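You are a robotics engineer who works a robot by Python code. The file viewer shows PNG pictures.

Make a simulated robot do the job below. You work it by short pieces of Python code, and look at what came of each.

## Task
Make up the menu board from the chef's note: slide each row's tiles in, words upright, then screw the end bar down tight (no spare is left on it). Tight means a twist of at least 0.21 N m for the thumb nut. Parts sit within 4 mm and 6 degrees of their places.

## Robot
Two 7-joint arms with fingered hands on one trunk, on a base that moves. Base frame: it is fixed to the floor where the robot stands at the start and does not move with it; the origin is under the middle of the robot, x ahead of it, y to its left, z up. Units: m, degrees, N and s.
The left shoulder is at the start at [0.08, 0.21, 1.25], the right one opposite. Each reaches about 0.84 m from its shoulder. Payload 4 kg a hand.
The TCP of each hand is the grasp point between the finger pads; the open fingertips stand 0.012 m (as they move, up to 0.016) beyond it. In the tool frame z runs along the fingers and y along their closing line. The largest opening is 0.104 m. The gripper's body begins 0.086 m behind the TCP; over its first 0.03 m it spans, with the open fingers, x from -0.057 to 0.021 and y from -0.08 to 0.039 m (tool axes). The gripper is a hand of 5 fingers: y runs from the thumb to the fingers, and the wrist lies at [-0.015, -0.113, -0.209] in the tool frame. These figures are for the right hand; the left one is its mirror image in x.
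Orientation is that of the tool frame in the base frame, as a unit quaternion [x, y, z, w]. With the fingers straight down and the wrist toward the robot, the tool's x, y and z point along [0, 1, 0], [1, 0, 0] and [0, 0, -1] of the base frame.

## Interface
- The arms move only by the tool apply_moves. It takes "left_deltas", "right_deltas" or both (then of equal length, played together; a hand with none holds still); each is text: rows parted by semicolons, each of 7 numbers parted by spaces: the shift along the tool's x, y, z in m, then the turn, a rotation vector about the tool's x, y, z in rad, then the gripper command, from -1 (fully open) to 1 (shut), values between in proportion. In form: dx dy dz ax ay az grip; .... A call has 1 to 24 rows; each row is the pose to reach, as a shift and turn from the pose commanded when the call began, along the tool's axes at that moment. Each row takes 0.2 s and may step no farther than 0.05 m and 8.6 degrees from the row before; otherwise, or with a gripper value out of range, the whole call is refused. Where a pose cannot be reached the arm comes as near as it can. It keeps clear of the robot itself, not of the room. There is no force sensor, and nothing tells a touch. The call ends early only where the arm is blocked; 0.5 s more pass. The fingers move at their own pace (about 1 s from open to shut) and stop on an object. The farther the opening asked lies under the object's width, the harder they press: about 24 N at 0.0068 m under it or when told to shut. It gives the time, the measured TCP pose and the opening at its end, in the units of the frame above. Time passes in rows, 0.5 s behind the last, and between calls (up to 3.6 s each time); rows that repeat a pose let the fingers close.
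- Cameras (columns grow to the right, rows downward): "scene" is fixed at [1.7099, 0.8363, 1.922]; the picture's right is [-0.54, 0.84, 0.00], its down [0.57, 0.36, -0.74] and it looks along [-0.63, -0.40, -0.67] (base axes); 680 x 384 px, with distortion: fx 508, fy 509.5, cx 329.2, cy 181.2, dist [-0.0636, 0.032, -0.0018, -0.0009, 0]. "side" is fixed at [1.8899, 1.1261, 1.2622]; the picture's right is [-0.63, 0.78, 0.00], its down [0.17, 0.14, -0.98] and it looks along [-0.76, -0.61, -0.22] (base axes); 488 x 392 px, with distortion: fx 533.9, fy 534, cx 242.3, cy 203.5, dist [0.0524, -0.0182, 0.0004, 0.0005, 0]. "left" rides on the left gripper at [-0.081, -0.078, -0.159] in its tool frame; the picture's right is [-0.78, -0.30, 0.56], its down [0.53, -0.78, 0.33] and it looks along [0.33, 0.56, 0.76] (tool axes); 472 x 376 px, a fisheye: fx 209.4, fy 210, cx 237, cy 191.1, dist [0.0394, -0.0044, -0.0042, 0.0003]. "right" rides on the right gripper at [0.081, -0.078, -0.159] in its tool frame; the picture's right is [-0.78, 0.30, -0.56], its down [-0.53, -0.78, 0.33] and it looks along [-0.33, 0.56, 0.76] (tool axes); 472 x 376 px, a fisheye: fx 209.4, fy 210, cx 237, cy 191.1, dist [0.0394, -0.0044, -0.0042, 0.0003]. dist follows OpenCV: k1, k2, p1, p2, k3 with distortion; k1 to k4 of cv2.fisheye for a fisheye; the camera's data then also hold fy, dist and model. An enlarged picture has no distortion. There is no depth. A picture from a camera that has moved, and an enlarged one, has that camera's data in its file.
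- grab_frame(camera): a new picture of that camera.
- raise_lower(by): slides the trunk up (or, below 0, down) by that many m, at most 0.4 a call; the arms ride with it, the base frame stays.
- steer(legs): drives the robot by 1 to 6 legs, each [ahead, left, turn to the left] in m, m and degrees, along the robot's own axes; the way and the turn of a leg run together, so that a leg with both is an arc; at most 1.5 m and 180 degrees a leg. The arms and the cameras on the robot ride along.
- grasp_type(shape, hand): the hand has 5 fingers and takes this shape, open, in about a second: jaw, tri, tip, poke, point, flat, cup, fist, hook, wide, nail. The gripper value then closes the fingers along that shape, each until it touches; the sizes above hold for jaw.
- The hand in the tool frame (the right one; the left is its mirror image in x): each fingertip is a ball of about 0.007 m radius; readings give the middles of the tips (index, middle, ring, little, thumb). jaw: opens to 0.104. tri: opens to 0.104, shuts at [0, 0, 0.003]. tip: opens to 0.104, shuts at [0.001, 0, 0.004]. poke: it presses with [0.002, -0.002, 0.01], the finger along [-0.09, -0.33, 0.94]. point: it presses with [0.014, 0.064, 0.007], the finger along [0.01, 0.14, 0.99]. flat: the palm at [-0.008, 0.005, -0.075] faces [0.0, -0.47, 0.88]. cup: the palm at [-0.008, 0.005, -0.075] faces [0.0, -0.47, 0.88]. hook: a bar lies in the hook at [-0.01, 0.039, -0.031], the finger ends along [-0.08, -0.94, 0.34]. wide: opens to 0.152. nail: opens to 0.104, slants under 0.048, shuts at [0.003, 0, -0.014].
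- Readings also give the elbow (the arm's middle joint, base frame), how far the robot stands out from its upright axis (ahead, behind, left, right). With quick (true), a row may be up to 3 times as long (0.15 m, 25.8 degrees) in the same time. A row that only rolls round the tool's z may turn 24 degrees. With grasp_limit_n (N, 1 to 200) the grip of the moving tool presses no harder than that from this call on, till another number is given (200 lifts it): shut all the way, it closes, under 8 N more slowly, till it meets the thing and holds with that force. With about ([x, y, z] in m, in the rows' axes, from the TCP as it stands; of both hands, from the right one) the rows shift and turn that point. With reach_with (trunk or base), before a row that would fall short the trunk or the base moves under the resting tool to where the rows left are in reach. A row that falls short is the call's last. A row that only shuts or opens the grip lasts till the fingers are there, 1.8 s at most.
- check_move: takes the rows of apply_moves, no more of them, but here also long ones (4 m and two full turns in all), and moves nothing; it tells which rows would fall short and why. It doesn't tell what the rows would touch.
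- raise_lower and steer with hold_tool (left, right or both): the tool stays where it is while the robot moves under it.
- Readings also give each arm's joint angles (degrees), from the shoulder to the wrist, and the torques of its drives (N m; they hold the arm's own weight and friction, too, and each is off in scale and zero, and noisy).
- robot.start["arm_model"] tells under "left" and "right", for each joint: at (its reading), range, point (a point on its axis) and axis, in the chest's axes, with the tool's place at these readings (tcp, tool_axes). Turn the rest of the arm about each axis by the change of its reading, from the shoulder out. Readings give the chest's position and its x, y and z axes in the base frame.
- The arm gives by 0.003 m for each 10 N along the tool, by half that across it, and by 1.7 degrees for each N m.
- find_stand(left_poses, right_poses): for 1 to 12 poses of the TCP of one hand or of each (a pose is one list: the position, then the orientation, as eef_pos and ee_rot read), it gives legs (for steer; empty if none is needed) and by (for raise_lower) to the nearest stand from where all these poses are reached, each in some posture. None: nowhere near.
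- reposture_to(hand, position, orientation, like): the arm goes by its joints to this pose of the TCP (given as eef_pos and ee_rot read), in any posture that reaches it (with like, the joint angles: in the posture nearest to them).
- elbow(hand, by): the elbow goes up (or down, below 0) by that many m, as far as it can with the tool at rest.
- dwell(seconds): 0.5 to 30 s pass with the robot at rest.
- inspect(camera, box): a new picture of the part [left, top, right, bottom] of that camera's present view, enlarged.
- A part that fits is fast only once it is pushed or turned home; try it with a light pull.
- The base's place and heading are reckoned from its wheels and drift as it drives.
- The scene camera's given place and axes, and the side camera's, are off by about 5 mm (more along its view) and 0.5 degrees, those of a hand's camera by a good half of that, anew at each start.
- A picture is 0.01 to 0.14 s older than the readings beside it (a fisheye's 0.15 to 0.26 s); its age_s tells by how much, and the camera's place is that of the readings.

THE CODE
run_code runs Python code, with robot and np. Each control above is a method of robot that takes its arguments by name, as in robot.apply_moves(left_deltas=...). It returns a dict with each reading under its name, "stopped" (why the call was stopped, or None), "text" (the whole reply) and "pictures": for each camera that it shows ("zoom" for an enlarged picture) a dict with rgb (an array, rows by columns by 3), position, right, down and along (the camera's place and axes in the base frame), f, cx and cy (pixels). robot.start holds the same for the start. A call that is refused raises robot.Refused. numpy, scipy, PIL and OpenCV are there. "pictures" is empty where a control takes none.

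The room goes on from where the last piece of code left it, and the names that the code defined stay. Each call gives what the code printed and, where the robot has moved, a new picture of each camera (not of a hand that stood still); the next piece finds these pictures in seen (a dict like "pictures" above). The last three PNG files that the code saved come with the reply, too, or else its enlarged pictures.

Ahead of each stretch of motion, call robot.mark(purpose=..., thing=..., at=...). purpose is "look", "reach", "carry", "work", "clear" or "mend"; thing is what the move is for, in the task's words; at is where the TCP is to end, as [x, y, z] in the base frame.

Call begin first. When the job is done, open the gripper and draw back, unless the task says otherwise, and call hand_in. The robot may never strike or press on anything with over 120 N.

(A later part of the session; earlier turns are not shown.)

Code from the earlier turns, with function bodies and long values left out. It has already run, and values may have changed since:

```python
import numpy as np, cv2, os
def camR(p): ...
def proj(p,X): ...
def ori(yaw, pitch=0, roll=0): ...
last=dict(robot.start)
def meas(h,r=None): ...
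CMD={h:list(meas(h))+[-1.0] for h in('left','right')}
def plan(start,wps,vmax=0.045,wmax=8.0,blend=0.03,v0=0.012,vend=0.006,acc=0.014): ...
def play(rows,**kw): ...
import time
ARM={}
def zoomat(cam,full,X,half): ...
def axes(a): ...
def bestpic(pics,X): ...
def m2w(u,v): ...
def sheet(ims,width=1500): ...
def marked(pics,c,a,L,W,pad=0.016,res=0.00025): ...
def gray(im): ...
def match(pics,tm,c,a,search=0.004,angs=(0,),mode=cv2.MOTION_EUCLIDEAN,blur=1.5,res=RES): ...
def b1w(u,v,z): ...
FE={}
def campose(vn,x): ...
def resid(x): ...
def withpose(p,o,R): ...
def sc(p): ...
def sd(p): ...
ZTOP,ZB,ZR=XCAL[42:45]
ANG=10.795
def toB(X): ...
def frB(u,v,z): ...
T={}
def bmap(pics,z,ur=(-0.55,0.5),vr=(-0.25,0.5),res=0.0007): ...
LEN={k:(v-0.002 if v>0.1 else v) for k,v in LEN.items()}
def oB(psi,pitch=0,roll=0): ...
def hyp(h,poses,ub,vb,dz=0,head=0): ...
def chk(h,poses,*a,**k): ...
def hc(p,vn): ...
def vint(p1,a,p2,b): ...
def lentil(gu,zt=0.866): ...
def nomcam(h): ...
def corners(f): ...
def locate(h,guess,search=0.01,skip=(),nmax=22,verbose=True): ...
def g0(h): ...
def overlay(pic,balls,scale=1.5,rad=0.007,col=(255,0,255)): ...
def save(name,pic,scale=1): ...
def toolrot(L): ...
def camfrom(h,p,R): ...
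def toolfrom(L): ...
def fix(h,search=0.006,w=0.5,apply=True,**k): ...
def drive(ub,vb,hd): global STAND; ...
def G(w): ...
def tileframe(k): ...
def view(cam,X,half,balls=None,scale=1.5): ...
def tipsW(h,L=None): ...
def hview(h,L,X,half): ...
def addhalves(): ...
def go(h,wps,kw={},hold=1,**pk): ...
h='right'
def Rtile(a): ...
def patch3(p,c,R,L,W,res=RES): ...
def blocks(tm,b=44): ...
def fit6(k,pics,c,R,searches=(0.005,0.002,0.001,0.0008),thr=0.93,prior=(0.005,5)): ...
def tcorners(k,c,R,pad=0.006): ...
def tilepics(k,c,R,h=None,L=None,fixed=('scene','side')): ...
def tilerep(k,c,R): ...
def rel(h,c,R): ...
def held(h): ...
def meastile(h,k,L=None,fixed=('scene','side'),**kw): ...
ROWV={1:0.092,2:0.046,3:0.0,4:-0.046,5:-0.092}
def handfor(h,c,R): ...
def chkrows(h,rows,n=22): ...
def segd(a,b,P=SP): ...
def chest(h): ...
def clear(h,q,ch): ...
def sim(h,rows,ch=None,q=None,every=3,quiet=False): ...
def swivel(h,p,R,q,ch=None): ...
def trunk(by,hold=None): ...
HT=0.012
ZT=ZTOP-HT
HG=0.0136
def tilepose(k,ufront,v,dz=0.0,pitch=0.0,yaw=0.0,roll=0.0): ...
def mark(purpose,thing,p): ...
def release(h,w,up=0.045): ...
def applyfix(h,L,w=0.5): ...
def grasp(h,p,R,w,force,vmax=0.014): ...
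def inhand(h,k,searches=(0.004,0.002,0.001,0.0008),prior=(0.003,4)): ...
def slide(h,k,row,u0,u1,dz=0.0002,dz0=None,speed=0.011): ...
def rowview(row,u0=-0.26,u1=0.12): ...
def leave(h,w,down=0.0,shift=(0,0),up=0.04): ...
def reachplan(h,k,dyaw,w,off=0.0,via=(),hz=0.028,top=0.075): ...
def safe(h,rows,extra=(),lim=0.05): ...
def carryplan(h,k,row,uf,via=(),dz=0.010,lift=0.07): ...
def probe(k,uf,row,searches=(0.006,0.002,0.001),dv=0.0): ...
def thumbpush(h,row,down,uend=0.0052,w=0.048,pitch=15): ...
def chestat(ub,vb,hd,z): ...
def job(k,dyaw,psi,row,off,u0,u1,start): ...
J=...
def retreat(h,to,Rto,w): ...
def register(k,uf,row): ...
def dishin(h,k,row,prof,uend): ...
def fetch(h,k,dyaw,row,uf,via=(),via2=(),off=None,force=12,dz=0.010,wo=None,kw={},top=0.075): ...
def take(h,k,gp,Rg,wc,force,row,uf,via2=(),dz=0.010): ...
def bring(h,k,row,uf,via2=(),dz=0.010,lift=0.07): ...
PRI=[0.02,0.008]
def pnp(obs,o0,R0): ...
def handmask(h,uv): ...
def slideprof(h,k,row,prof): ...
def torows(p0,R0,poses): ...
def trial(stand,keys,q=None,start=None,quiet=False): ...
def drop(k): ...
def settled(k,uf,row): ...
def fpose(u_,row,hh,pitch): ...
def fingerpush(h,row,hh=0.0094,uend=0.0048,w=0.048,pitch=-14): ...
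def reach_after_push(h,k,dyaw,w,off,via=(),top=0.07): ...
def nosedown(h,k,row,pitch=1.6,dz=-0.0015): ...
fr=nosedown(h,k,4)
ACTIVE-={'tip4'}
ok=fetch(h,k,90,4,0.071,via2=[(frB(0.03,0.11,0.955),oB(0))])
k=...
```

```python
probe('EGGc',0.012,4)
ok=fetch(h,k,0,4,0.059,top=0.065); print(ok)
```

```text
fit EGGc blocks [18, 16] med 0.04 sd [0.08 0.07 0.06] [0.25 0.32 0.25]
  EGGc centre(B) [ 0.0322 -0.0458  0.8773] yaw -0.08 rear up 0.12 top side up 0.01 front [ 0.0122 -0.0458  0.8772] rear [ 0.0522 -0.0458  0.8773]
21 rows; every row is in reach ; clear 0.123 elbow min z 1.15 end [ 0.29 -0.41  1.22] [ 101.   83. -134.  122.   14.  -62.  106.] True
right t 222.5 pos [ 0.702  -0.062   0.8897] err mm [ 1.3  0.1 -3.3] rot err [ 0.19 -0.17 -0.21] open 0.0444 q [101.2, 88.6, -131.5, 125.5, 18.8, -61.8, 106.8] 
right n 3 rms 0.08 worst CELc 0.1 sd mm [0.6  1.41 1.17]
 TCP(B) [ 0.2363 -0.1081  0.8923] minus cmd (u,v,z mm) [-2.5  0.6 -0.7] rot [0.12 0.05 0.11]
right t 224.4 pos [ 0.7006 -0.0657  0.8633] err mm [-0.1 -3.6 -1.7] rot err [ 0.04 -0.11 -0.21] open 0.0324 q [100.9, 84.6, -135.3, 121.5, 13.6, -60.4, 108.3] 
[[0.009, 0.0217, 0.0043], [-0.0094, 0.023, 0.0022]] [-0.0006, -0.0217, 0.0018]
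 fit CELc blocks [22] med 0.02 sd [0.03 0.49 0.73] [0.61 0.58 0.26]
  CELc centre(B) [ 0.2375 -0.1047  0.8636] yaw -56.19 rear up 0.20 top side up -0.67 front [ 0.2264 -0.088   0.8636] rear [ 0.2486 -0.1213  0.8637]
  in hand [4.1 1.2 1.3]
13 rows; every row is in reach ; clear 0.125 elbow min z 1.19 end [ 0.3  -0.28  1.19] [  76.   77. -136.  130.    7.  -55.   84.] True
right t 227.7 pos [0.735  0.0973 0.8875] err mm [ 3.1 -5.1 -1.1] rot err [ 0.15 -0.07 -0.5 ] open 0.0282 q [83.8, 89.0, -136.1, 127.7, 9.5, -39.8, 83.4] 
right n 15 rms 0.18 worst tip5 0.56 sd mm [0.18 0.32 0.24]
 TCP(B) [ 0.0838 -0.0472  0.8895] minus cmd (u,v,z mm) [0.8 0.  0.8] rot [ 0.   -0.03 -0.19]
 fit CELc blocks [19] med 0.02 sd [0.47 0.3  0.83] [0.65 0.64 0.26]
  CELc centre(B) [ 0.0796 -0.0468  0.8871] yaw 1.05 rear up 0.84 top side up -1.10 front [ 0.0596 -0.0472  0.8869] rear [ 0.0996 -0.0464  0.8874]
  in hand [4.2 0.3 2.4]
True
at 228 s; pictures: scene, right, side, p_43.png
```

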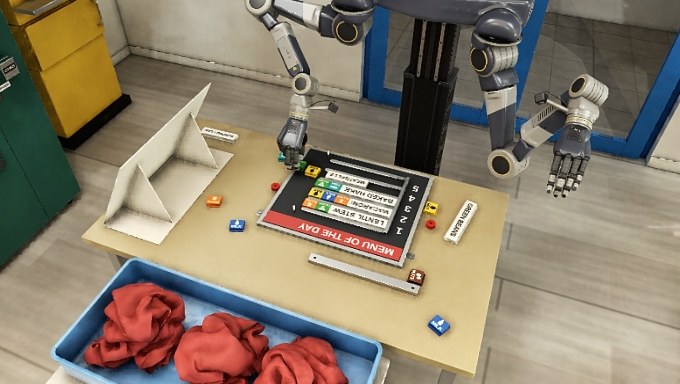

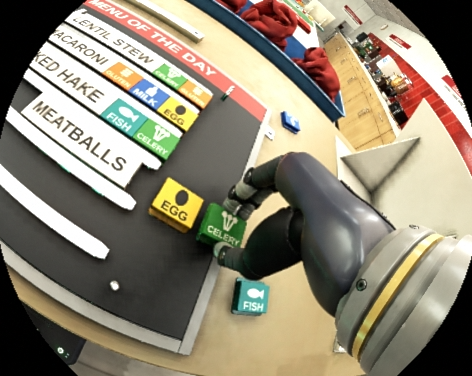

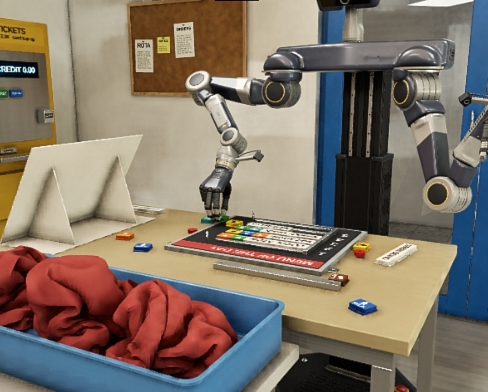

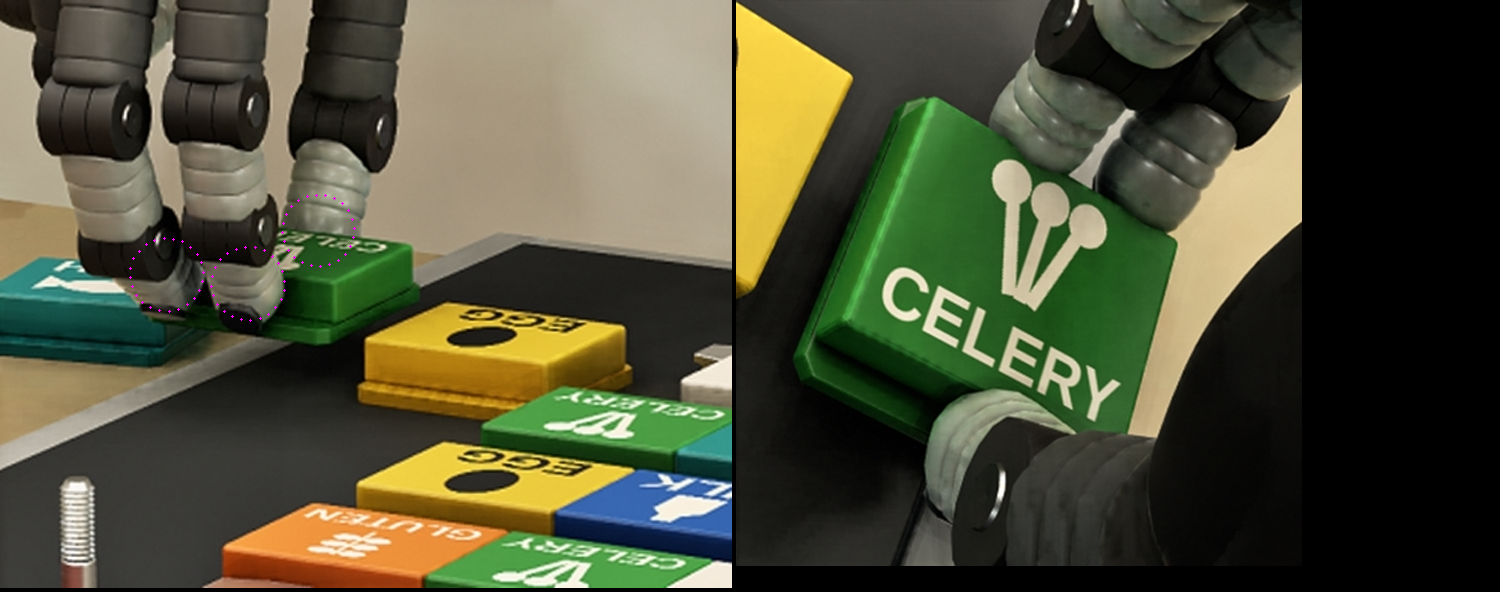

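```python
r=slide(h,k,4,0.058,-0.002,dz=-0.0012,dz0=0.0,speed=0.009)
probe('MEAT',-0.172,4); probe('EGGc',-0.042,4)
if settled(k,-0.002,4):
    r=leave(h,0.044); k='GLUc'; CUR='GLUTEN tile'
    ok=fetch(h,k,90,4,0.061,via2=[(frB(0.15,0.07,0.955),oB(8))]); print(ok)
```

```text
right t 230.0 pos [0.7239 0.1574 0.8771] err mm [ 2.7 -4.9 -1.3] rot err [ 0.1   0.05 -0.15] open 0.0284 q [78.0, 75.3, -136.3, 129.9, 4.0, -55.6, 84.6] 
 fit MEAT blocks [114, 113] med 0.09 sd [0.04 0.02 0.02] [0.04 0.12 0.04]
  MEAT centre(B) [-0.1068 -0.0467  0.8772] yaw -0.68 rear up -0.07 top side up 0.19 front [-0.1718 -0.0459  0.8773] rear [-0.0418 -0.0475  0.8772]
 fit EGGc blocks [18, 18] med 0.02 sd [0.08 0.06 0.06] [0.23 0.31 0.23]
  EGGc centre(B) [-0.0214 -0.0465  0.8773] yaw -0.57 rear up 0.07 top side up -0.01 front [-0.0414 -0.0463  0.8773] rear [-0.0014 -0.0467  0.8773]
 fit CELc blocks [6, 5] med 0.04 sd [0.17 0.12 0.18] [0.76 0.57 0.45]
  CELc centre(B) [ 0.0185 -0.0465  0.8773] yaw -1.24 rear up -0.14 top side up 0.18 front [-0.0015 -0.0461  0.8773] rear [ 0.0385 -0.0469  0.8772]
right t 232.1 pos [0.7231 0.1572 0.9173] err mm [ 1.9 -5.1 -1.1] rot err [ 0.1   0.05 -0.15] open 0.044 q [77.7, 81.3, -129.7, 135.5, 12.7, -57.5, 82.9] 
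13 rows; every row is in reach ; clear 0.086 elbow min z 1.17 end [ 0.24 -0.15  1.17] [  47.   74. -103.   63.   42.  -74.   99.] True
right t 235.5 pos [ 0.9816 -0.0324  0.8878] err mm [ 2.2 -4.3 -5.2] rot err [-0.11 -0.03  0.01] open 0.0518 q [48.5, 76.2, -101.8, 66.5, 43.3, -76.4, 99.0] 
too few ['MILKb', 'GLUc'] ['MILKb', 'GLUc']
False
at 236 s; pictures: scene, right, side, 911_zoom.png, 916_zoom.png, 917_zoom.png
```

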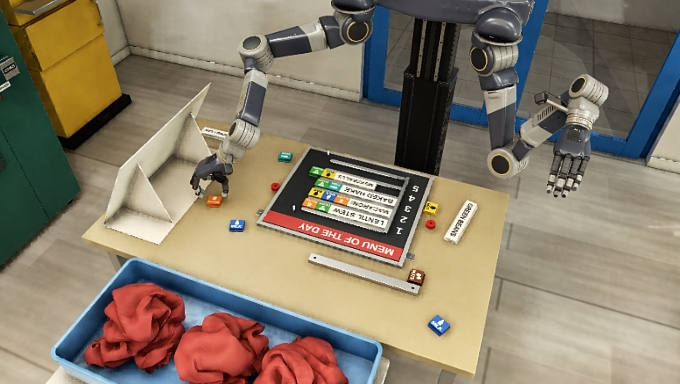

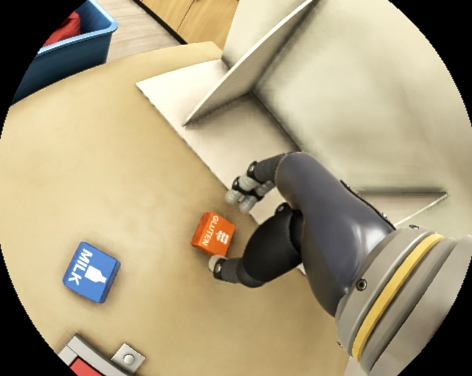

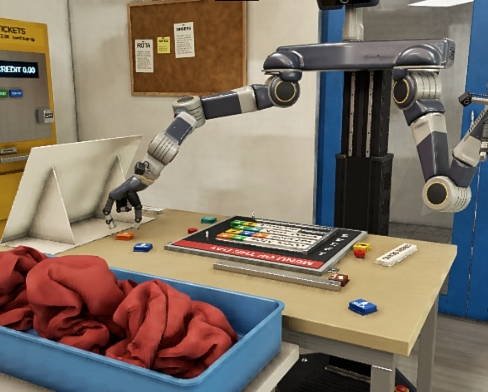

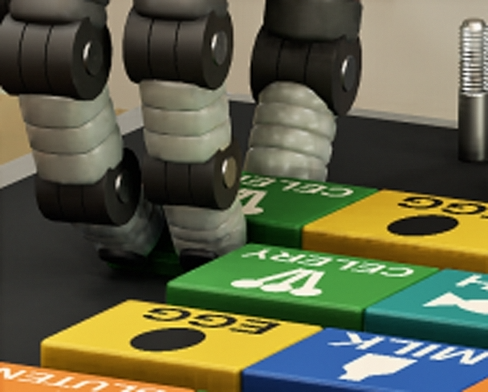

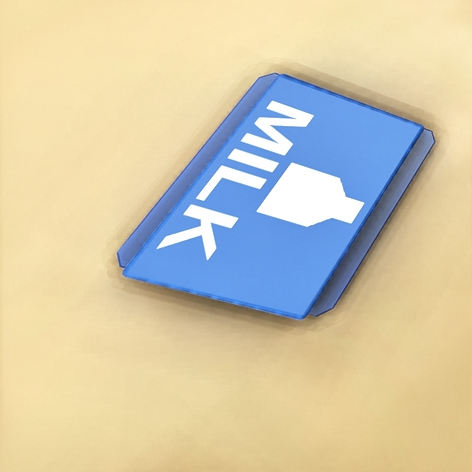

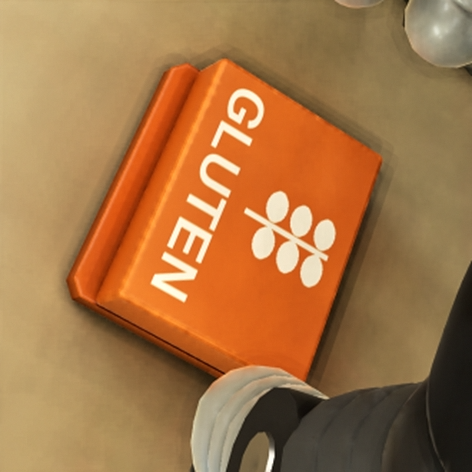

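```python
def locate(h,guess,search=0.01,skip=(),nmax=22,verbose=True):
    full=robot.grab_frame(camera=h)['pictures'][h]; given=(np.array(full['position']),camR(full))
    o,R=guess(full); R00=R.copy(); o00=o.copy(); cam=withpose(full,o,R); cand=[]
    for k in ACTIVE:
        if k in skip: continue
        f=FE[k]; cs=corners(f); uv=proj(cam,cs)
        if (uv<4).any() or (uv[:,0]>468).any() or (uv[:,1]>372).any() or np.hypot(*(uv-[237,191]).T).max()>232: continue
        if any(handmask(h,p) for p in list(uv)+[uv.mean(0)]): continue
        d=f['c']-o
        if -d[2]/np.linalg.norm(d)<0.33: continue
        cand.append((np.linalg.norm(d),k))
    cand=[k for _,k in sorted(cand)[:nmax]]; zs={}
    for k in cand:
        cs=corners(FE[k]); cs=cs+(cs-cs.mean(0))/np.linalg.norm(cs-cs.mean(0),axis=1)[:,None]*search*1.3
        b=bestpic([withpose(z_,o,R) for z_ in zs.values()],cs) if zs else None
        zs[k]=b[1] if (b is not None and b[0]>0) else zoomat(h,cam,cs,22)
    PRI[:]=[0.02,0.02] if search>0.01 else [0.01,0.004]
    for it in range(2):
        obs=[];ks=[]
        for k in cand:
            f=FE[k]; p=withpose(zs[k],o,R)
            c,a,s=match([p],f['tm'],f['c'],f['a'],search=search if it==0 else 0.002,mode=cv2.MOTION_TRANSLATION,blur=2.0)
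            if s>0.86: d=c-o; obs.append((f['c'],R@d/np.linalg.norm(d))); ks.append(k)
        if len(obs)<2: print('too few',ks,cand); return None
        o,R,e,sdv=pnp(obs,o00,R00)
    if verbose: print(h,'n',len(ks),'rms %.2f'%np.sqrt((e**2).mean()),'worst',ks[int(e.argmax())],e.max().round(2),'sd mm',(sdv[:3]*1000).round(2))
    return dict(h=h,o=o,R=R,given=given,obs=dict(zip(ks,obs)),cmd=[np.array(CMD[h][0]),CMD[h][1]],meas=meas(h),full=withpose(full,o,R),zs=[withpose(z_,o,R) for z_ in zs.values()],sd=sdv,q=last[h+'_joint angles'])
L=fix(h)
save('p',sheet([overlay(view('side',L['p'],0.06),tipsW(h)),overlay(view('scene',L['p'],0.06),tipsW(h),1.1)]))
```

```text
right n 2 rms 0.07 worst GLUc 0.07 sd mm [0.77 0.79 0.6 ]
 TCP(B) [0.2574 0.1722 0.891 ] minus cmd (u,v,z mm) [-0.2  0.8 -2. ] rot [0.  0.  0.3]
at 236 s; pictures: p_44.png
```

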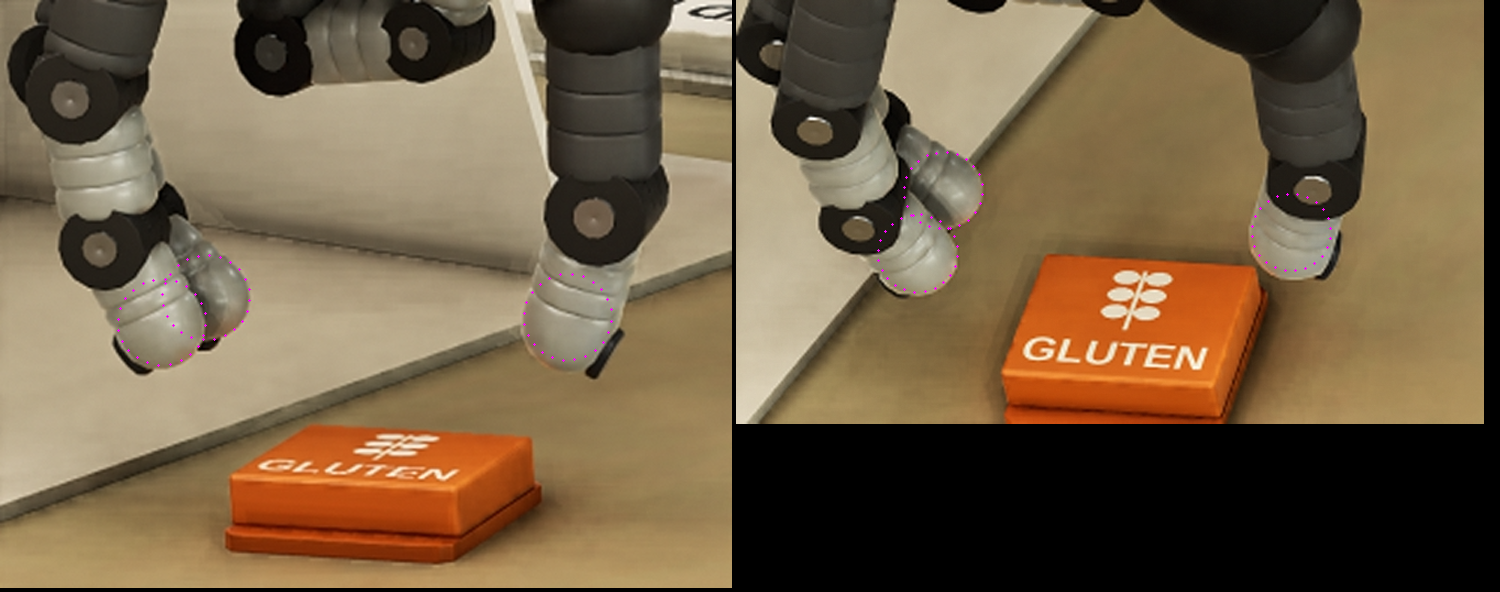

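```python
c,a,u,v=tileframe(k); gp=np.r_[c[:2],ZT+HG+0.0003]; Rg=ori(a+90)
ok=take(h,k,gp,Rg,0.030,12,4,0.061,via2=[(frB(0.15,0.07,0.955),oB(8))]); print(ok)
```

```text
right t 237.9 pos [ 0.9795 -0.033   0.865 ] err mm [ 0.1 -4.9 -0.3] rot err [-0.05  0.22 -0.58] open 0.0359 q [47.7, 73.5, -102.6, 63.9, 41.3, -74.5, 100.0] 
[[0.0089, 0.0233, 0.0042], [-0.0095, 0.0241, 0.0032]] [0.0003, -0.0259, 0.0033]
 fit GLUc blocks [24] med 0.02 sd [0.15 0.46 0.72] [0.61 0.58 0.25]
  GLUc centre(B) [0.2567 0.1714 0.8619] yaw -162.89 rear up -0.82 top side up -0.70 front [0.2758 0.1773 0.8622] rear [0.2375 0.1655 0.8616]
  in hand [ 0.3 -0.9  3.4]
26 rows; every row is in reach ; clear 0.085 elbow min z 1.17 end [ 0.29 -0.27  1.17] [  75.   75. -113.  104.  106.  -58.  -75.] True
right t 244.2 pos [0.7347 0.1024 0.8905] err mm [ 1.9 -3.3 -0.2] rot err [-0.17  0.08 -0.45] open 0.0355 q [80.6, 76.1, -109.1, 98.6, 110.4, -65.6, -85.2] 
right n 8 rms 0.15 worst HAKE_f 0.24 sd mm [0.32 0.23 0.48]
 TCP(B) [ 0.08   -0.0457  0.8917] minus cmd (u,v,z mm) [0. 0. 1.] rot [-0.01 -0.04 -0.13]
 fit GLUc blocks [21] med 0.02 sd [0.31 0.41 0.76] [0.69 0.65 0.32]
  GLUc centre(B) [ 0.0813 -0.0455  0.8884] yaw 2.09 rear up 0.66 top side up -0.21 front [ 0.0613 -0.0462  0.8882] rear [ 0.1013 -0.0448  0.8886]
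  in hand [-0.2 -1.2  3.4]
True
at 244 s; pictures: scene, right, side, p_45.png
```

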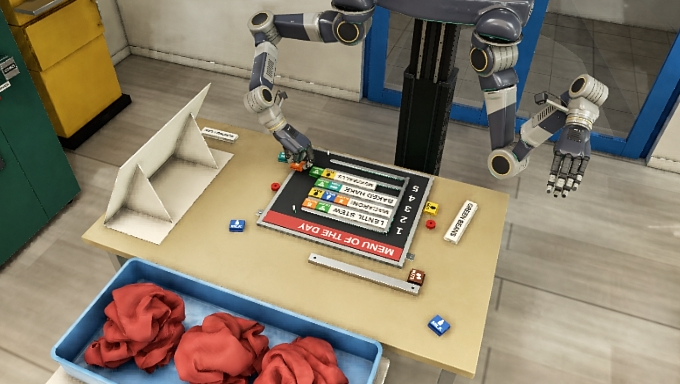

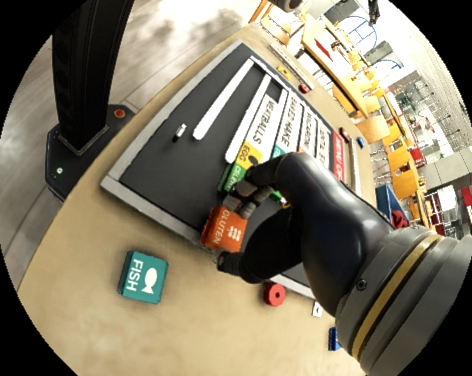

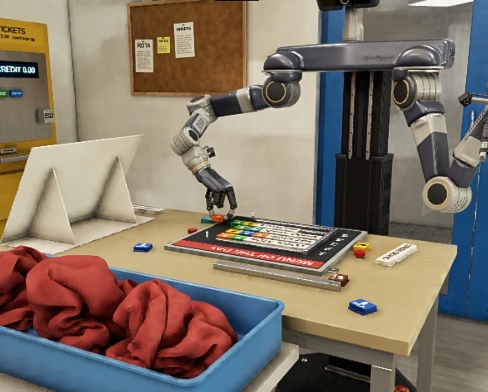

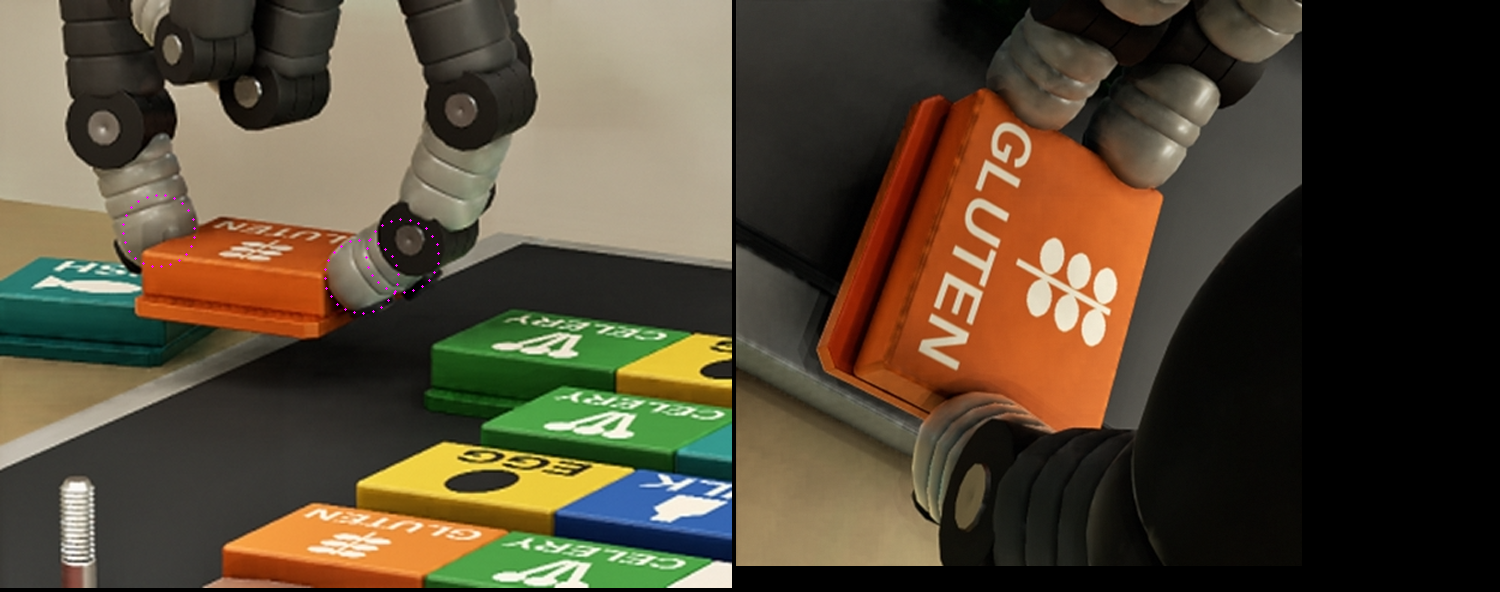

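```python
r=slideprof(h,k,4,[(0.060,0.0006,0.006),(0.048,-0.0006,0.007),(0.013,-0.0011,0.009)])
probe('CELc',-0.044,4)
def thumbdown(h): p,R,g=CMD[h]; return (p+R.apply([0,-0.0317,0.003]))[2]-0.8742
if settled(k,0.013,4):
    r=thumbpush(h,4,thumbdown(h))
    probe('MEAT',-0.2485,4); probe('CELc',-0.079,4); probe(k,-0.039,4)
save('p',sheet([overlay(view('side',frB(-0.005,ROWV[4],ZB+0.015),0.065),tipsW(h)),rowview(4)]))
```

```text
right t 246.4 pos [0.7242 0.1498 0.8791] err mm [ 0.9 -3.2 -0.5] rot err [-0.01  0.1  -0.13] open 0.0358 q [77.4, 73.7, -112.4, 102.8, 105.6, -58.0, -76.7] 
 fit CELc blocks [20, 15] med 0.03 sd [0.08 0.06 0.06] [0.29 0.27 0.23]
  CELc centre(B) [-0.0237 -0.0463  0.8773] yaw 0.36 rear up 0.03 top side up -0.09 front [-0.0437 -0.0464  0.8773] rear [-0.0037 -0.0461  0.8773]
 fit GLUc blocks [5, 17] med 0.05 sd [0.14 0.12 0.07] [0.38 0.34 0.31]
  GLUc centre(B) [ 0.0341 -0.047   0.8773] yaw -1.44 rear up -0.03 top side up -0.12 front [ 0.0141 -0.0465  0.8773] rear [ 0.0541 -0.0475  0.8773]
thumb from [ 0.0634 -0.0475  0.8742] 15
right t 250.5 pos [0.7147 0.2032 0.8851] err mm [ 1.8 -5.3 -0.2] rot err [-0.36  0.11 -0.48] open 0.0485 q [77.2, 64.9, -110.8, 98.7, 115.1, -61.1, -86.1] 
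 fit MEAT blocks [114, 114] med 0.06 sd [0.03 0.02 0.02] [0.04 0.11 0.04]
  MEAT centre(B) [-0.1839 -0.0462  0.8774] yaw -0.40 rear up -0.09 top side up 0.19 front [-0.2489 -0.0457  0.8775] rear [-0.1189 -0.0466  0.8773]
 fit CELc blocks [7, 11] med 0.06 sd [0.18 0.12 0.1 ] [0.48 0.44 0.39]
  CELc centre(B) [-0.0587 -0.0456  0.8774] yaw -0.37 rear up 0.11 top side up -0.29 front [-0.0787 -0.0454  0.8773] rear [-0.0387 -0.0457  0.8774]
 fit GLUc blocks [12, 23] med 0.04 sd [0.09 0.07 0.05] [0.25 0.27 0.23]
  GLUc centre(B) [-0.0186 -0.0465  0.8775] yaw 0.02 rear up 0.34 top side up 0.06 front [-0.0386 -0.0465  0.8774] rear [ 0.0014 -0.0465  0.8776]
at 251 s; pictures: scene, right, side, p_46.png
```

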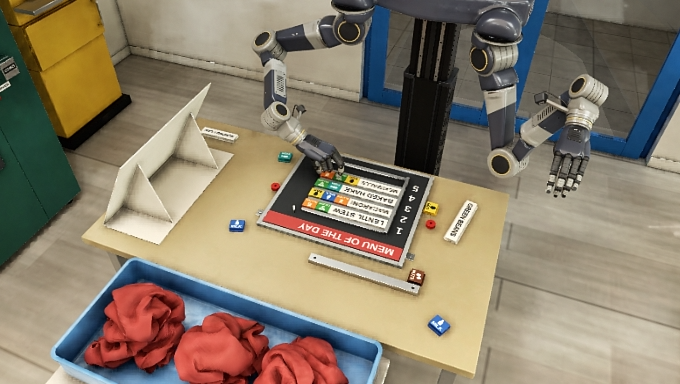

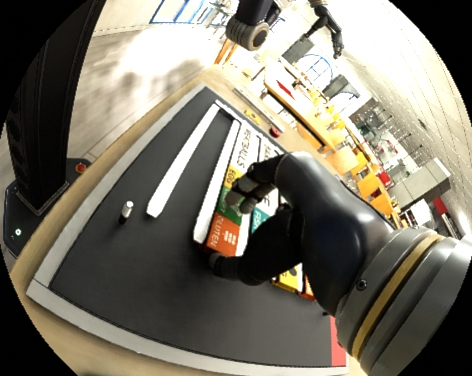

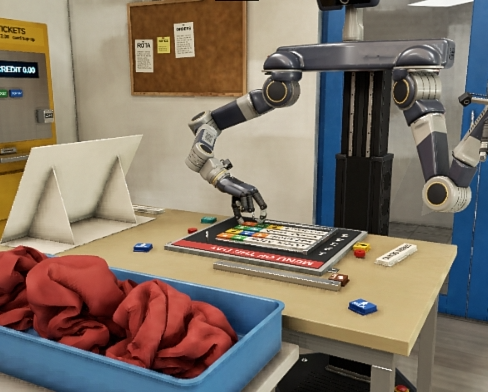

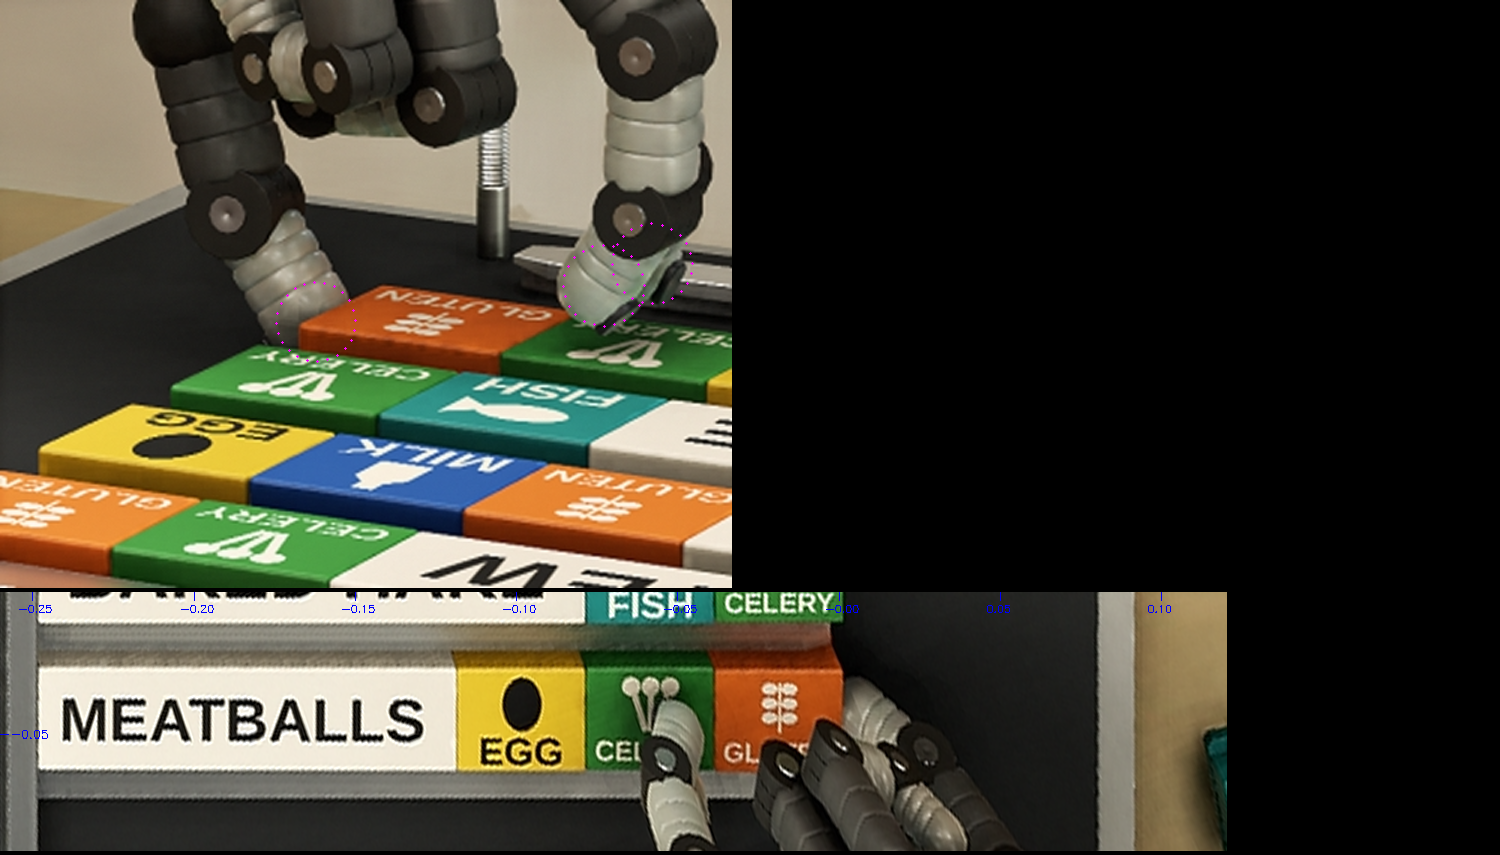

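```python
for k_,uf in(('MEAT',-0.2489),('EGGc',-0.1188),('CELc',-0.0787),('GLUc',-0.0386)): register(k_,uf,4)
T['N5']=[frB(-0.05,0.0,ZTOP),ANG+20]; J['N5']=('N5',0,0,5,0,0.095,0.04)
t0=time.time(); res=[]
for ub in(-0.2,-0.12,-0.04):
  for vb in(-0.40,-0.44,-0.48):
    for hd in(-25,-12,0):
      for z in(1.25,1.33):
        q_,s_,nb,tx=trial((ub,vb,hd,z),['FLAN','N5','EGGb','MILKb'],quiet=True,start=(frB(0.02,-0.04,0.94),80)); res.append((nb,(ub,vb,hd,z),tx))
for x_ in sorted(res)[:16]: print(x_)
print(time.time()-t0)
```

```text
fit MEAT blocks [114, 113] med 0.06 sd [0.03 0.02 0.02] [0.04 0.11 0.04]
  MEAT centre(B) [-0.1838 -0.0462  0.8774] yaw -0.40 rear up -0.09 top side up 0.20 front [-0.2488 -0.0457  0.8775] rear [-0.1188 -0.0466  0.8773]
 fit EGGc blocks [18, 18] med 0.03 sd [0.08 0.06 0.06] [0.24 0.3  0.24]
  EGGc centre(B) [-0.0984 -0.0461  0.8773] yaw -0.03 rear up 0.08 top side up -0.01 front [-0.1184 -0.0461  0.8773] rear [-0.0784 -0.0461  0.8773]
 fit CELc blocks [7, 10] med 0.06 sd [0.17 0.12 0.1 ] [0.47 0.44 0.39]
  CELc centre(B) [-0.0587 -0.0455  0.8774] yaw -0.36 rear up -0.01 top side up -0.30 front [-0.0787 -0.0454  0.8774] rear [-0.0387 -0.0457  0.8774]
 fit GLUc blocks [12, 23] med 0.03 sd [0.09 0.07 0.05] [0.25 0.27 0.22]
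  GLUc centre(B) [-0.0186 -0.0465  0.8775] yaw 0.03 rear up 0.34 top side up 0.06 front [-0.0386 -0.0465  0.8774] rear [ 0.0014 -0.0465  0.8776]
(0, (-0.2, -0.4, -12, 1.25), 'FLAN c0.02 z1.10 J1=100 | N5 c0.17 z1.07 J1=94 | EGGb c0.23 z0.95 J1=76 | MILKb c0.10 z0.97 J1=68')
(1, (-0.2, -0.48, -25, 1.25), 'FLAN c0.02 z1.17 J1=63 | N5 c0.22 z1.17 J1=44 | EGGb c0.22 z1.14 J1=28 | MILKb!5-13/36 c0.10 z1.13 J1=34')
(1, (-0.2, -0.48, -25, 1.33), 'FLAN c0.02 z1.16 J1=61 | N5 c0.23 z1.16 J1=48 | EGGb c0.23 z1.12 J1=33 | MILKb!4-13/36 c0.10 z1.16 J1=32')
(1, (-0.2, -0.48, -12, 1.25), 'FLAN c0.02 z1.15 J1=85 | N5 c0.19 z1.13 J1=68 | EGGb c0.18 z1.10 J1=50 | MILKb!6-11/36 c0.10 z1.15 J1=57')
(1, (-0.2, -0.48, -12, 1.33), 'FLAN c0.02 z1.14 J1=83 | N5 c0.22 z1.12 J1=75 | EGGb c0.23 z1.03 J1=62 | MILKb!6-11/36 c0.10 z1.04 J1=31')
(1, (-0.2, -0.44, -25, 1.25), 'FLAN c0.02 z1.15 J1=70 | N5 c0.20 z1.14 J1=53 | EGGb c0.19 z1.11 J1=35 | MILKb!6-11/36 c0.10 z1.14 J1=42')
(1, (-0.2, -0.44, -25, 1.33), 'FLAN c0.02 z1.14 J1=68 | N5 c0.22 z1.12 J1=59 | EGGb c0.23 z1.04 J1=45 | MILKb!5-12/36 c0.10 z1.05 J1=13')
(1, (-0.2, -0.44, -12, 1.25), 'FLAN c0.02 z1.12 J1=92 | N5 c0.17 z1.10 J1=79 | EGGb c0.15 z1.05 J1=60 | MILKb!7-9/36 c0.10 z1.17 J1=63')
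(1, (-0.2, -0.44, -12, 1.33), 'FLAN c0.02 z1.12 J1=90 | N5 c0.23 z1.10 J1=92 | EGGb c0.23 z1.03 J1=97 | MILKb!1-22/36 c0.10 z1.03 J1=104')
(1, (-0.2, -0.4, -25, 1.25), 'FLAN c0.02 z1.12 J1=78 | N5 c0.18 z1.10 J1=63 | EGGb c0.16 z1.06 J1=44 | MILKb!7-10/36 c0.10 z1.16 J1=48')
(1, (-0.2, -0.4, -25, 1.33), 'FLAN c0.02 z1.12 J1=76 | N5 c0.23 z1.10 J1=75 | EGGb c0.23 z1.04 J1=86 | MILKb!2-35/36 c0.19 z1.04 J1=104')
(1, (-0.2, -0.4, -12, 1.33), 'FLAN c0.02 z1.11 J1=101 | N5 c0.23 z1.06 J1=104 | EGGb c0.23 z1.03 J1=99 | MILKb!2-21/36 c0.10 z1.03 J1=104')
(1, (-0.12, -0.48, -25, 1.25), 'FLAN c0.02 z1.15 J1=64 | N5 c0.18 z1.14 J1=32 | EGGb c0.18 z1.15 J1=13 | MILKb!5-13/36 c0.09 z1.15 J1=28')
(1, (-0.12, -0.48, -12, 1.25), 'FLAN c0.02 z1.12 J1=86 | N5 c0.14 z1.10 J1=55 | EGGb c0.14 z1.10 J1=32 | MILKb!6-11/36 c0.09 z1.17 J1=49')
(1, (-0.12, -0.48, -12, 1.33), 'FLAN c0.02 z1.10 J1=84 | N5 c0.19 z1.08 J1=68 | EGGb c0.23 z1.04 J1=46 | MILKb!5-11/36 c0.10 z1.04 J1=7')
(1, (-0.12, -0.48, 0, 1.33), 'FLAN c0.02 z1.09 J1=103 | N5 c0.23 z1.06 J1=104 | EGGb c0.23 z1.03 J1=104 | MILKb!0-20/36 c0.10 z1.04 J1=104')
141.39387464523315
at 251 s; pictures: 963_zoom.png, 964_zoom.png, 965_zoom.png
```

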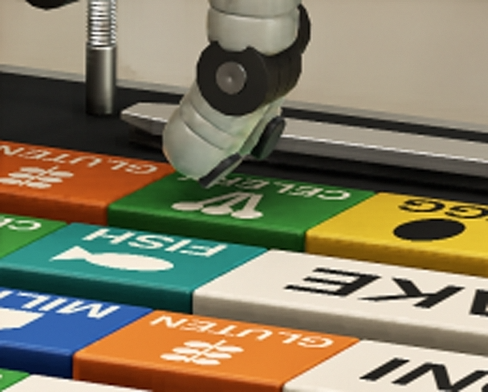

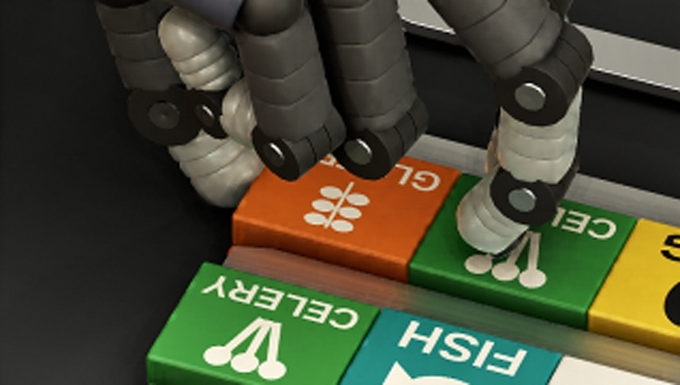

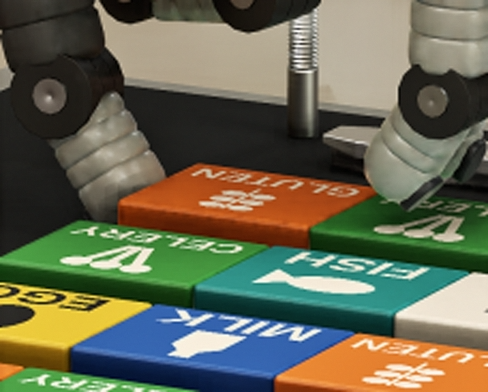

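```python
import inspect as _ins
names=[n for n,v in globals().items() if callable(v) and getattr(v,'__module__',None) in ('__main__',None,'builtins') and hasattr(v,'__code__')]
from PIL import Image
a=robot.grab_frame(camera='scene')['pictures']['scene']; b=robot.grab_frame(camera='side')['pictures']['side']
save('s',np.array(Image.fromarray(a['rgb']).resize((1360,768),Image.LANCZOS)))
save('d',np.array(Image.fromarray(b['rgb']).resize((976,784),Image.LANCZOS)))
print(last['text'])
print(T)
```

```text
time: 250.5
left_eef_pos: [0.6692, 0.81, 1.0965]
left_ee_rot: [0.661, 0.73, 0.129, 0.116]
left_opening: 0.1039
left_shape: jaw
left_fingertips: [[-0.0057, 0.058, 0.0026], [0.0113, 0.059, 0.004], [0.0289, 0.0592, -0.0006], [0.0434, 0.0568, -0.0189], [0.0, -0.0592, 0.0012]]
left_joint angles: [54.7, 33.6, 16.9, 118.8, 49.6, -115.9, -33.7]
left_joint torques: [0.44, 10.02, 0.18, 2.43, 0.71, 0.94, 0.08]
left_elbow: [0.4958, 0.6721, 0.9847]
right_eef_pos: [0.7147, 0.2032, 0.8851]
right_ee_rot: [-0.089, 0.988, 0.127, -0.013]
right_opening: 0.0485
right_shape: tri
right_fingertips: [[0.0088, 0.0316, 0.0041], [-0.0093, 0.0311, 0.0039], [-0.025, -0.0073, -0.0548], [-0.0361, -0.0073, -0.0621], [-0.0003, -0.0323, 0.0034]]
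right_joint angles: [77.2, 64.9, -110.8, 98.7, 115.1, -61.1, -86.1]
right_joint torques: [-0.61, 7.04, 3.68, 4.32, 1.18, 0.36, 0.04]
right_elbow: [0.5319, -0.1391, 1.1239]
right joints allow a turn about the tool's z of: [40.0, -140.0]
trunk travel left (down, up): [-0.62, 0.22]
robot x, y, heading: [0.3584, 0.3326, 5.8]
stands out: [0.424, 0.27, 0.512, 0.555]
chest position: [0.362, 0.3283, 1.2468]
chest axes: [[0.9948, 0.102, -0.0016], [-0.102, 0.9948, 0.0003], [0.0016, -0.0001, 1.0]]
{'MILKa': [array([1.0113, 0.7037, 0.8634]), 163.41414316908927], 'EGGa': [array([0.8038, 0.2194, 0.8774]), np.float64(10.860011221349891)], 'CELa': [array([0.7597, 0.2114, 0.8774]), np.float64(10.648808986898924)], 'NUTS': [array([0.9125, 0.5978, 0.8634]), 101.01385370438277], 'EGGb': [array([0.6651, 0.5275, 0.8634]), 99.37909915316114], 'CELb': [array([0.8421, 0.2676, 0.8774]), np.float64(10.929154481408267)], 'EGGc': [array([0.699 , 0.2809, 0.8774]), np.float64(10.762591899835625)], 'FISHa': [array([0.752 , 0.2506, 0.8774]), np.float64(10.360152226298819)], 'GLUa': [array([0.8496, 0.2282, 0.8774]), np.float64(11.385322629259834)], 'GLUb': [array([0.7892, 0.298 , 0.8774]), np.float64(11.056493948602037)], 'MILKb': [array([1.0184, 0.0913, 0.8634]), -150.19116147669678], 'MILKc': [array([0.7963, 0.2592, 0.8774]), np.float64(10.743757218255638)], 'GLUc': [array([0.7136, 0.2024, 0.8774]), np.float64(10.820974369057573)], 'FISHb': [array([0.7   , 0.0286, 0.8634]), 20.79404422827018], 'CELc': [array([0.707 , 0.242 , 0.8774]), np.float64(10.436881435566361)], 'LENTIL': [array([0.8223, 0.3704, 0.8774]), np.float64(11.132380403911544)], 'MAC': [array([0.7742, 0.382 , 0.8774]), np.float64(10.970578132012351)], 'HAKE': [array([0.7321, 0.3537, 0.8774]), np.float64(10.781161837908055)], 'MEAT': [array([0.683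 , 0.3648, 0.8774]), np.float64(10.398350197480429)], 'FLAN': [array([ 0.7246, -0.2344,  0.8634]), 11.897149625550792], 'BEANS': [array([0.6655, 0.6229, 0.8634]), 90.2794834897283], 'N5': [array([0.7534, 0.242 , 0.8634]), 30.795]}
at 251 s; pictures: s_47.png, d_48.png
```

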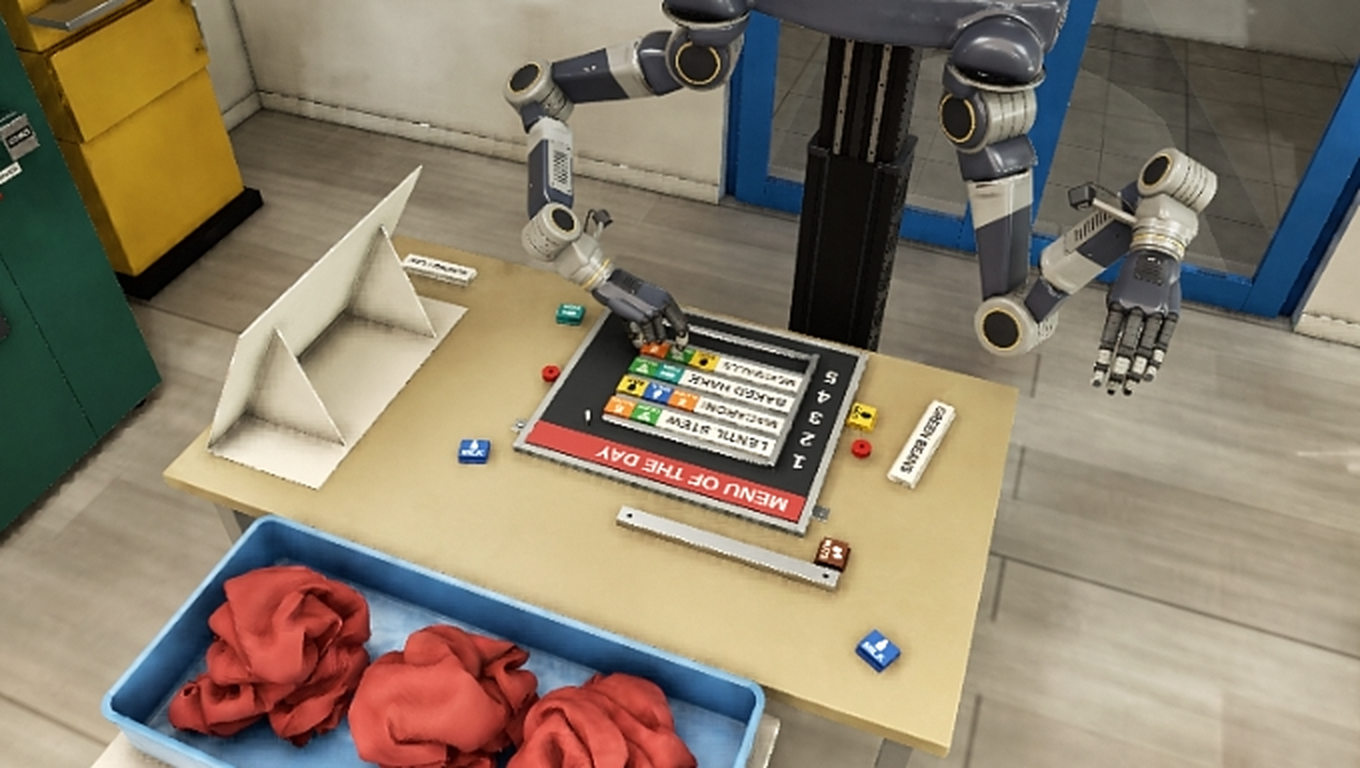

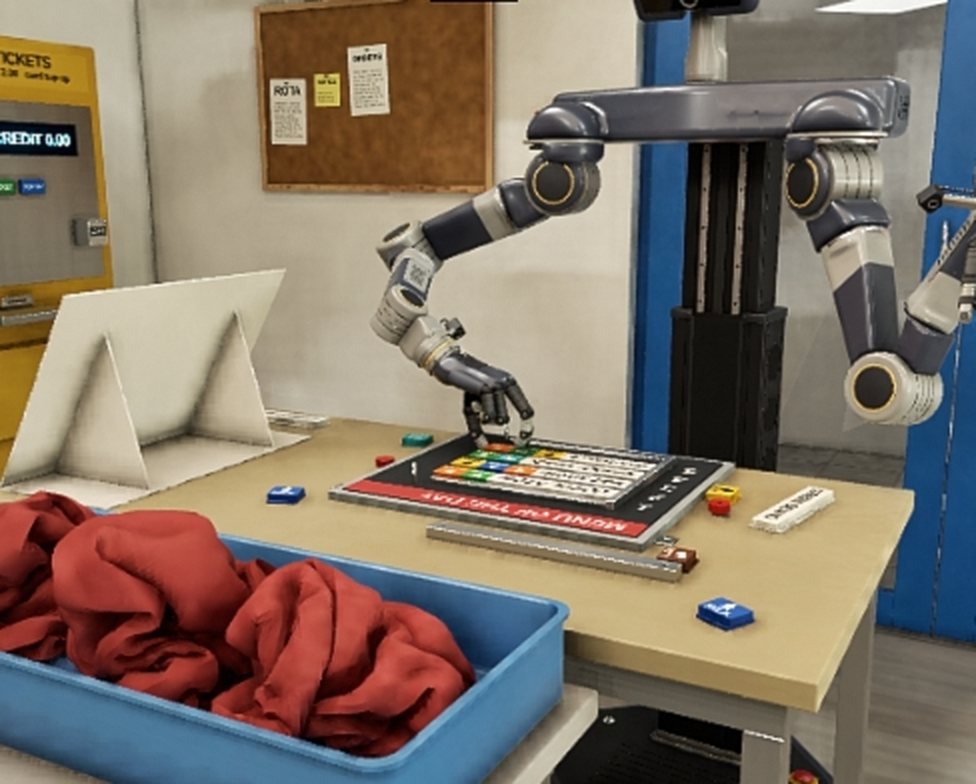

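```python
print({k:v for k,v in J.items() if k.startswith(('FLAN','NUTS','EGGb','MILKb','N5'))})
print(ARM['right']['lim'])
st=(frB(0.0,-0.046,0.93),90)
for s in [(-0.213,-0.371,-5,1.246),(-0.213,-0.371,-5,1.32),(-0.213,-0.371,-5,1.39),(-0.2,-0.44,-12,1.246),(-0.2,-0.40,-25,1.246),(-0.21,-0.42,-18,1.246),(-0.21,-0.38,-25,1.246),(-0.21,-0.36,-30,1.246)]:
    trial(s,['FLAN','N5','EGGb','MILKb'] if 'N5' in J else ['FLAN'],start=st)
```

```text
{'FLAN': ('FLAN', 0, 0, 5, 0.04, 0.11, 0.035), 'NUTS': ('NUTS', 0, 0, 5, 0, 0.09, 0.04), 'EGGb': ('EGGb', -90, -90, 5, 0, 0.095, 0.03), 'MILKb': ('MILKb', 90, 90, 5, 0, 0.09, -0.02), 'EGGb4': ('EGGb', -90, -90, 4, 0, 0.09, 0.03), 'N5': ('N5', 0, 0, 5, 0, 0.095, 0.04)}
[[-107.  107.]
 [ -66.  124.]
 [-147.  147.]
 [   2.  147.]
 [-164.  164.]
 [-115.  115.]
 [-172.  172.]]
(-0.213, -0.371, -5, 1.246) FLAN!16-26/27 c0.02 z1.20 J1=104 | N5!0-13/14 c0.16 z1.29 J1=97 | EGGb!0-2/27 c0.23 z0.95 J1=94 | MILKb!2-25/36 c0.10 z0.95 J1=104
(-0.213, -0.371, -5, 1.32) FLAN!20-26/27 c0.02 z1.22 J1=104 | N5!0-13/14 c0.15 z1.23 J1=97 | EGGb!0-26/27 c0.19 z1.02 J1=104 | MILKb!0-24/36 c0.10 z1.02 J1=104
(-0.213, -0.371, -5, 1.39) FLAN!19-26/27 c0.02 z1.24 J1=104 | N5!0-13/14 c0.17 z1.21 J1=104 | EGGb!0-24/27 c0.24 z1.09 J1=104 | MILKb!2-24/36 c0.10 z1.09 J1=104
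(-0.2, -0.44, -12, 1.246) FLAN c0.02 z1.12 J1=93 | N5 c0.17 z1.10 J1=79 | EGGb c0.15 z1.05 J1=59 | MILKb!7-9/36 c0.10 z1.16 J1=64
(-0.2, -0.4, -25, 1.246) FLAN c0.02 z1.12 J1=78 | N5 c0.18 z1.10 J1=63 | EGGb c0.16 z1.06 J1=44 | MILKb!7-10/36 c0.10 z1.16 J1=49
(-0.21, -0.42, -18, 1.246) FLAN c0.02 z1.12 J1=86 | N5 c0.18 z1.10 J1=73 | EGGb c0.16 z1.06 J1=54 | MILKb!7-9/36 c0.10 z1.16 J1=58
(-0.21, -0.38, -25, 1.246) FLAN c0.02 z1.11 J1=82 | N5 c0.18 z1.09 J1=70 | EGGb c0.15 z1.03 J1=52 | MILKb!8-8/36 c0.10 z1.17 J1=53
(-0.21, -0.36, -30, 1.246) FLAN c0.02 z1.11 J1=77 | N5 c0.18 z1.09 J1=66 | EGGb c0.15 z1.03 J1=48 | MILKb!8-8/36 c0.10 z1.17 J1=48
at 251 s; pictures: none, as the robot has not moved
```

```python
h='right'; k='FLAN'; CUR='ALMOND FLAN tile'
p,R,g=CMD[h]; to=frB(0.11,-0.05,0.955)
rows=retreat(h,to,oB(55),0.044)
if safe(h,rows):
    r=play({h:rows})
    c,a,u,v=tileframe(k); gp=np.r_[(c+u*0.039)[:2],ZT+HG]
    mark('reach',CUR,gp)
    r=drive(-0.2,-0.44,-12)
    print(toB(CMD[h][0]), toB(CMD['left'][0]))
```

```text
9 rows; every row is in reach ; clear 0.106 elbow min z 1.13 end [ 0.29 -0.39  1.23] [  96.   86. -106.  111.  111.  -52.  -56.] True
right t 252.8 pos [0.7376 0.0712 0.9538] err mm [ 3.4 -4.3 -1.2] rot err [ 0.09 -0.14 -0.17] open 0.0441 q [96.2, 85.4, -105.9, 111.8, 110.6, -52.1, -56.3] 
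leg [-0.0663 -0.023 ] -7.005 now [-0.1943 -0.4386  0.    ] -11.895 None
left t 254.4 pos [0.6578 0.7416 1.0963] err mm [-3.8 -4.9 -0.1] rot err [ 0.11 -0.12 -0.14] open 0.1039 q [54.6, 33.7, 16.9, 118.8, 49.5, -115.9, -33.6] 
right t 254.4 pos [ 0.6344 -0.0001  0.9553] err mm [-3.3 -1.3  0.3] rot err [ 0.11 -0.03 -0.58] open 0.0441 q [96.1, 85.4, -105.8, 111.6, 110.6, -52.2, -56.3] 
[ 0.1649 -0.1587  0.955 ] [-0.5628  0.0043  1.0964]
at 254 s; pictures: scene, right, left, side
```

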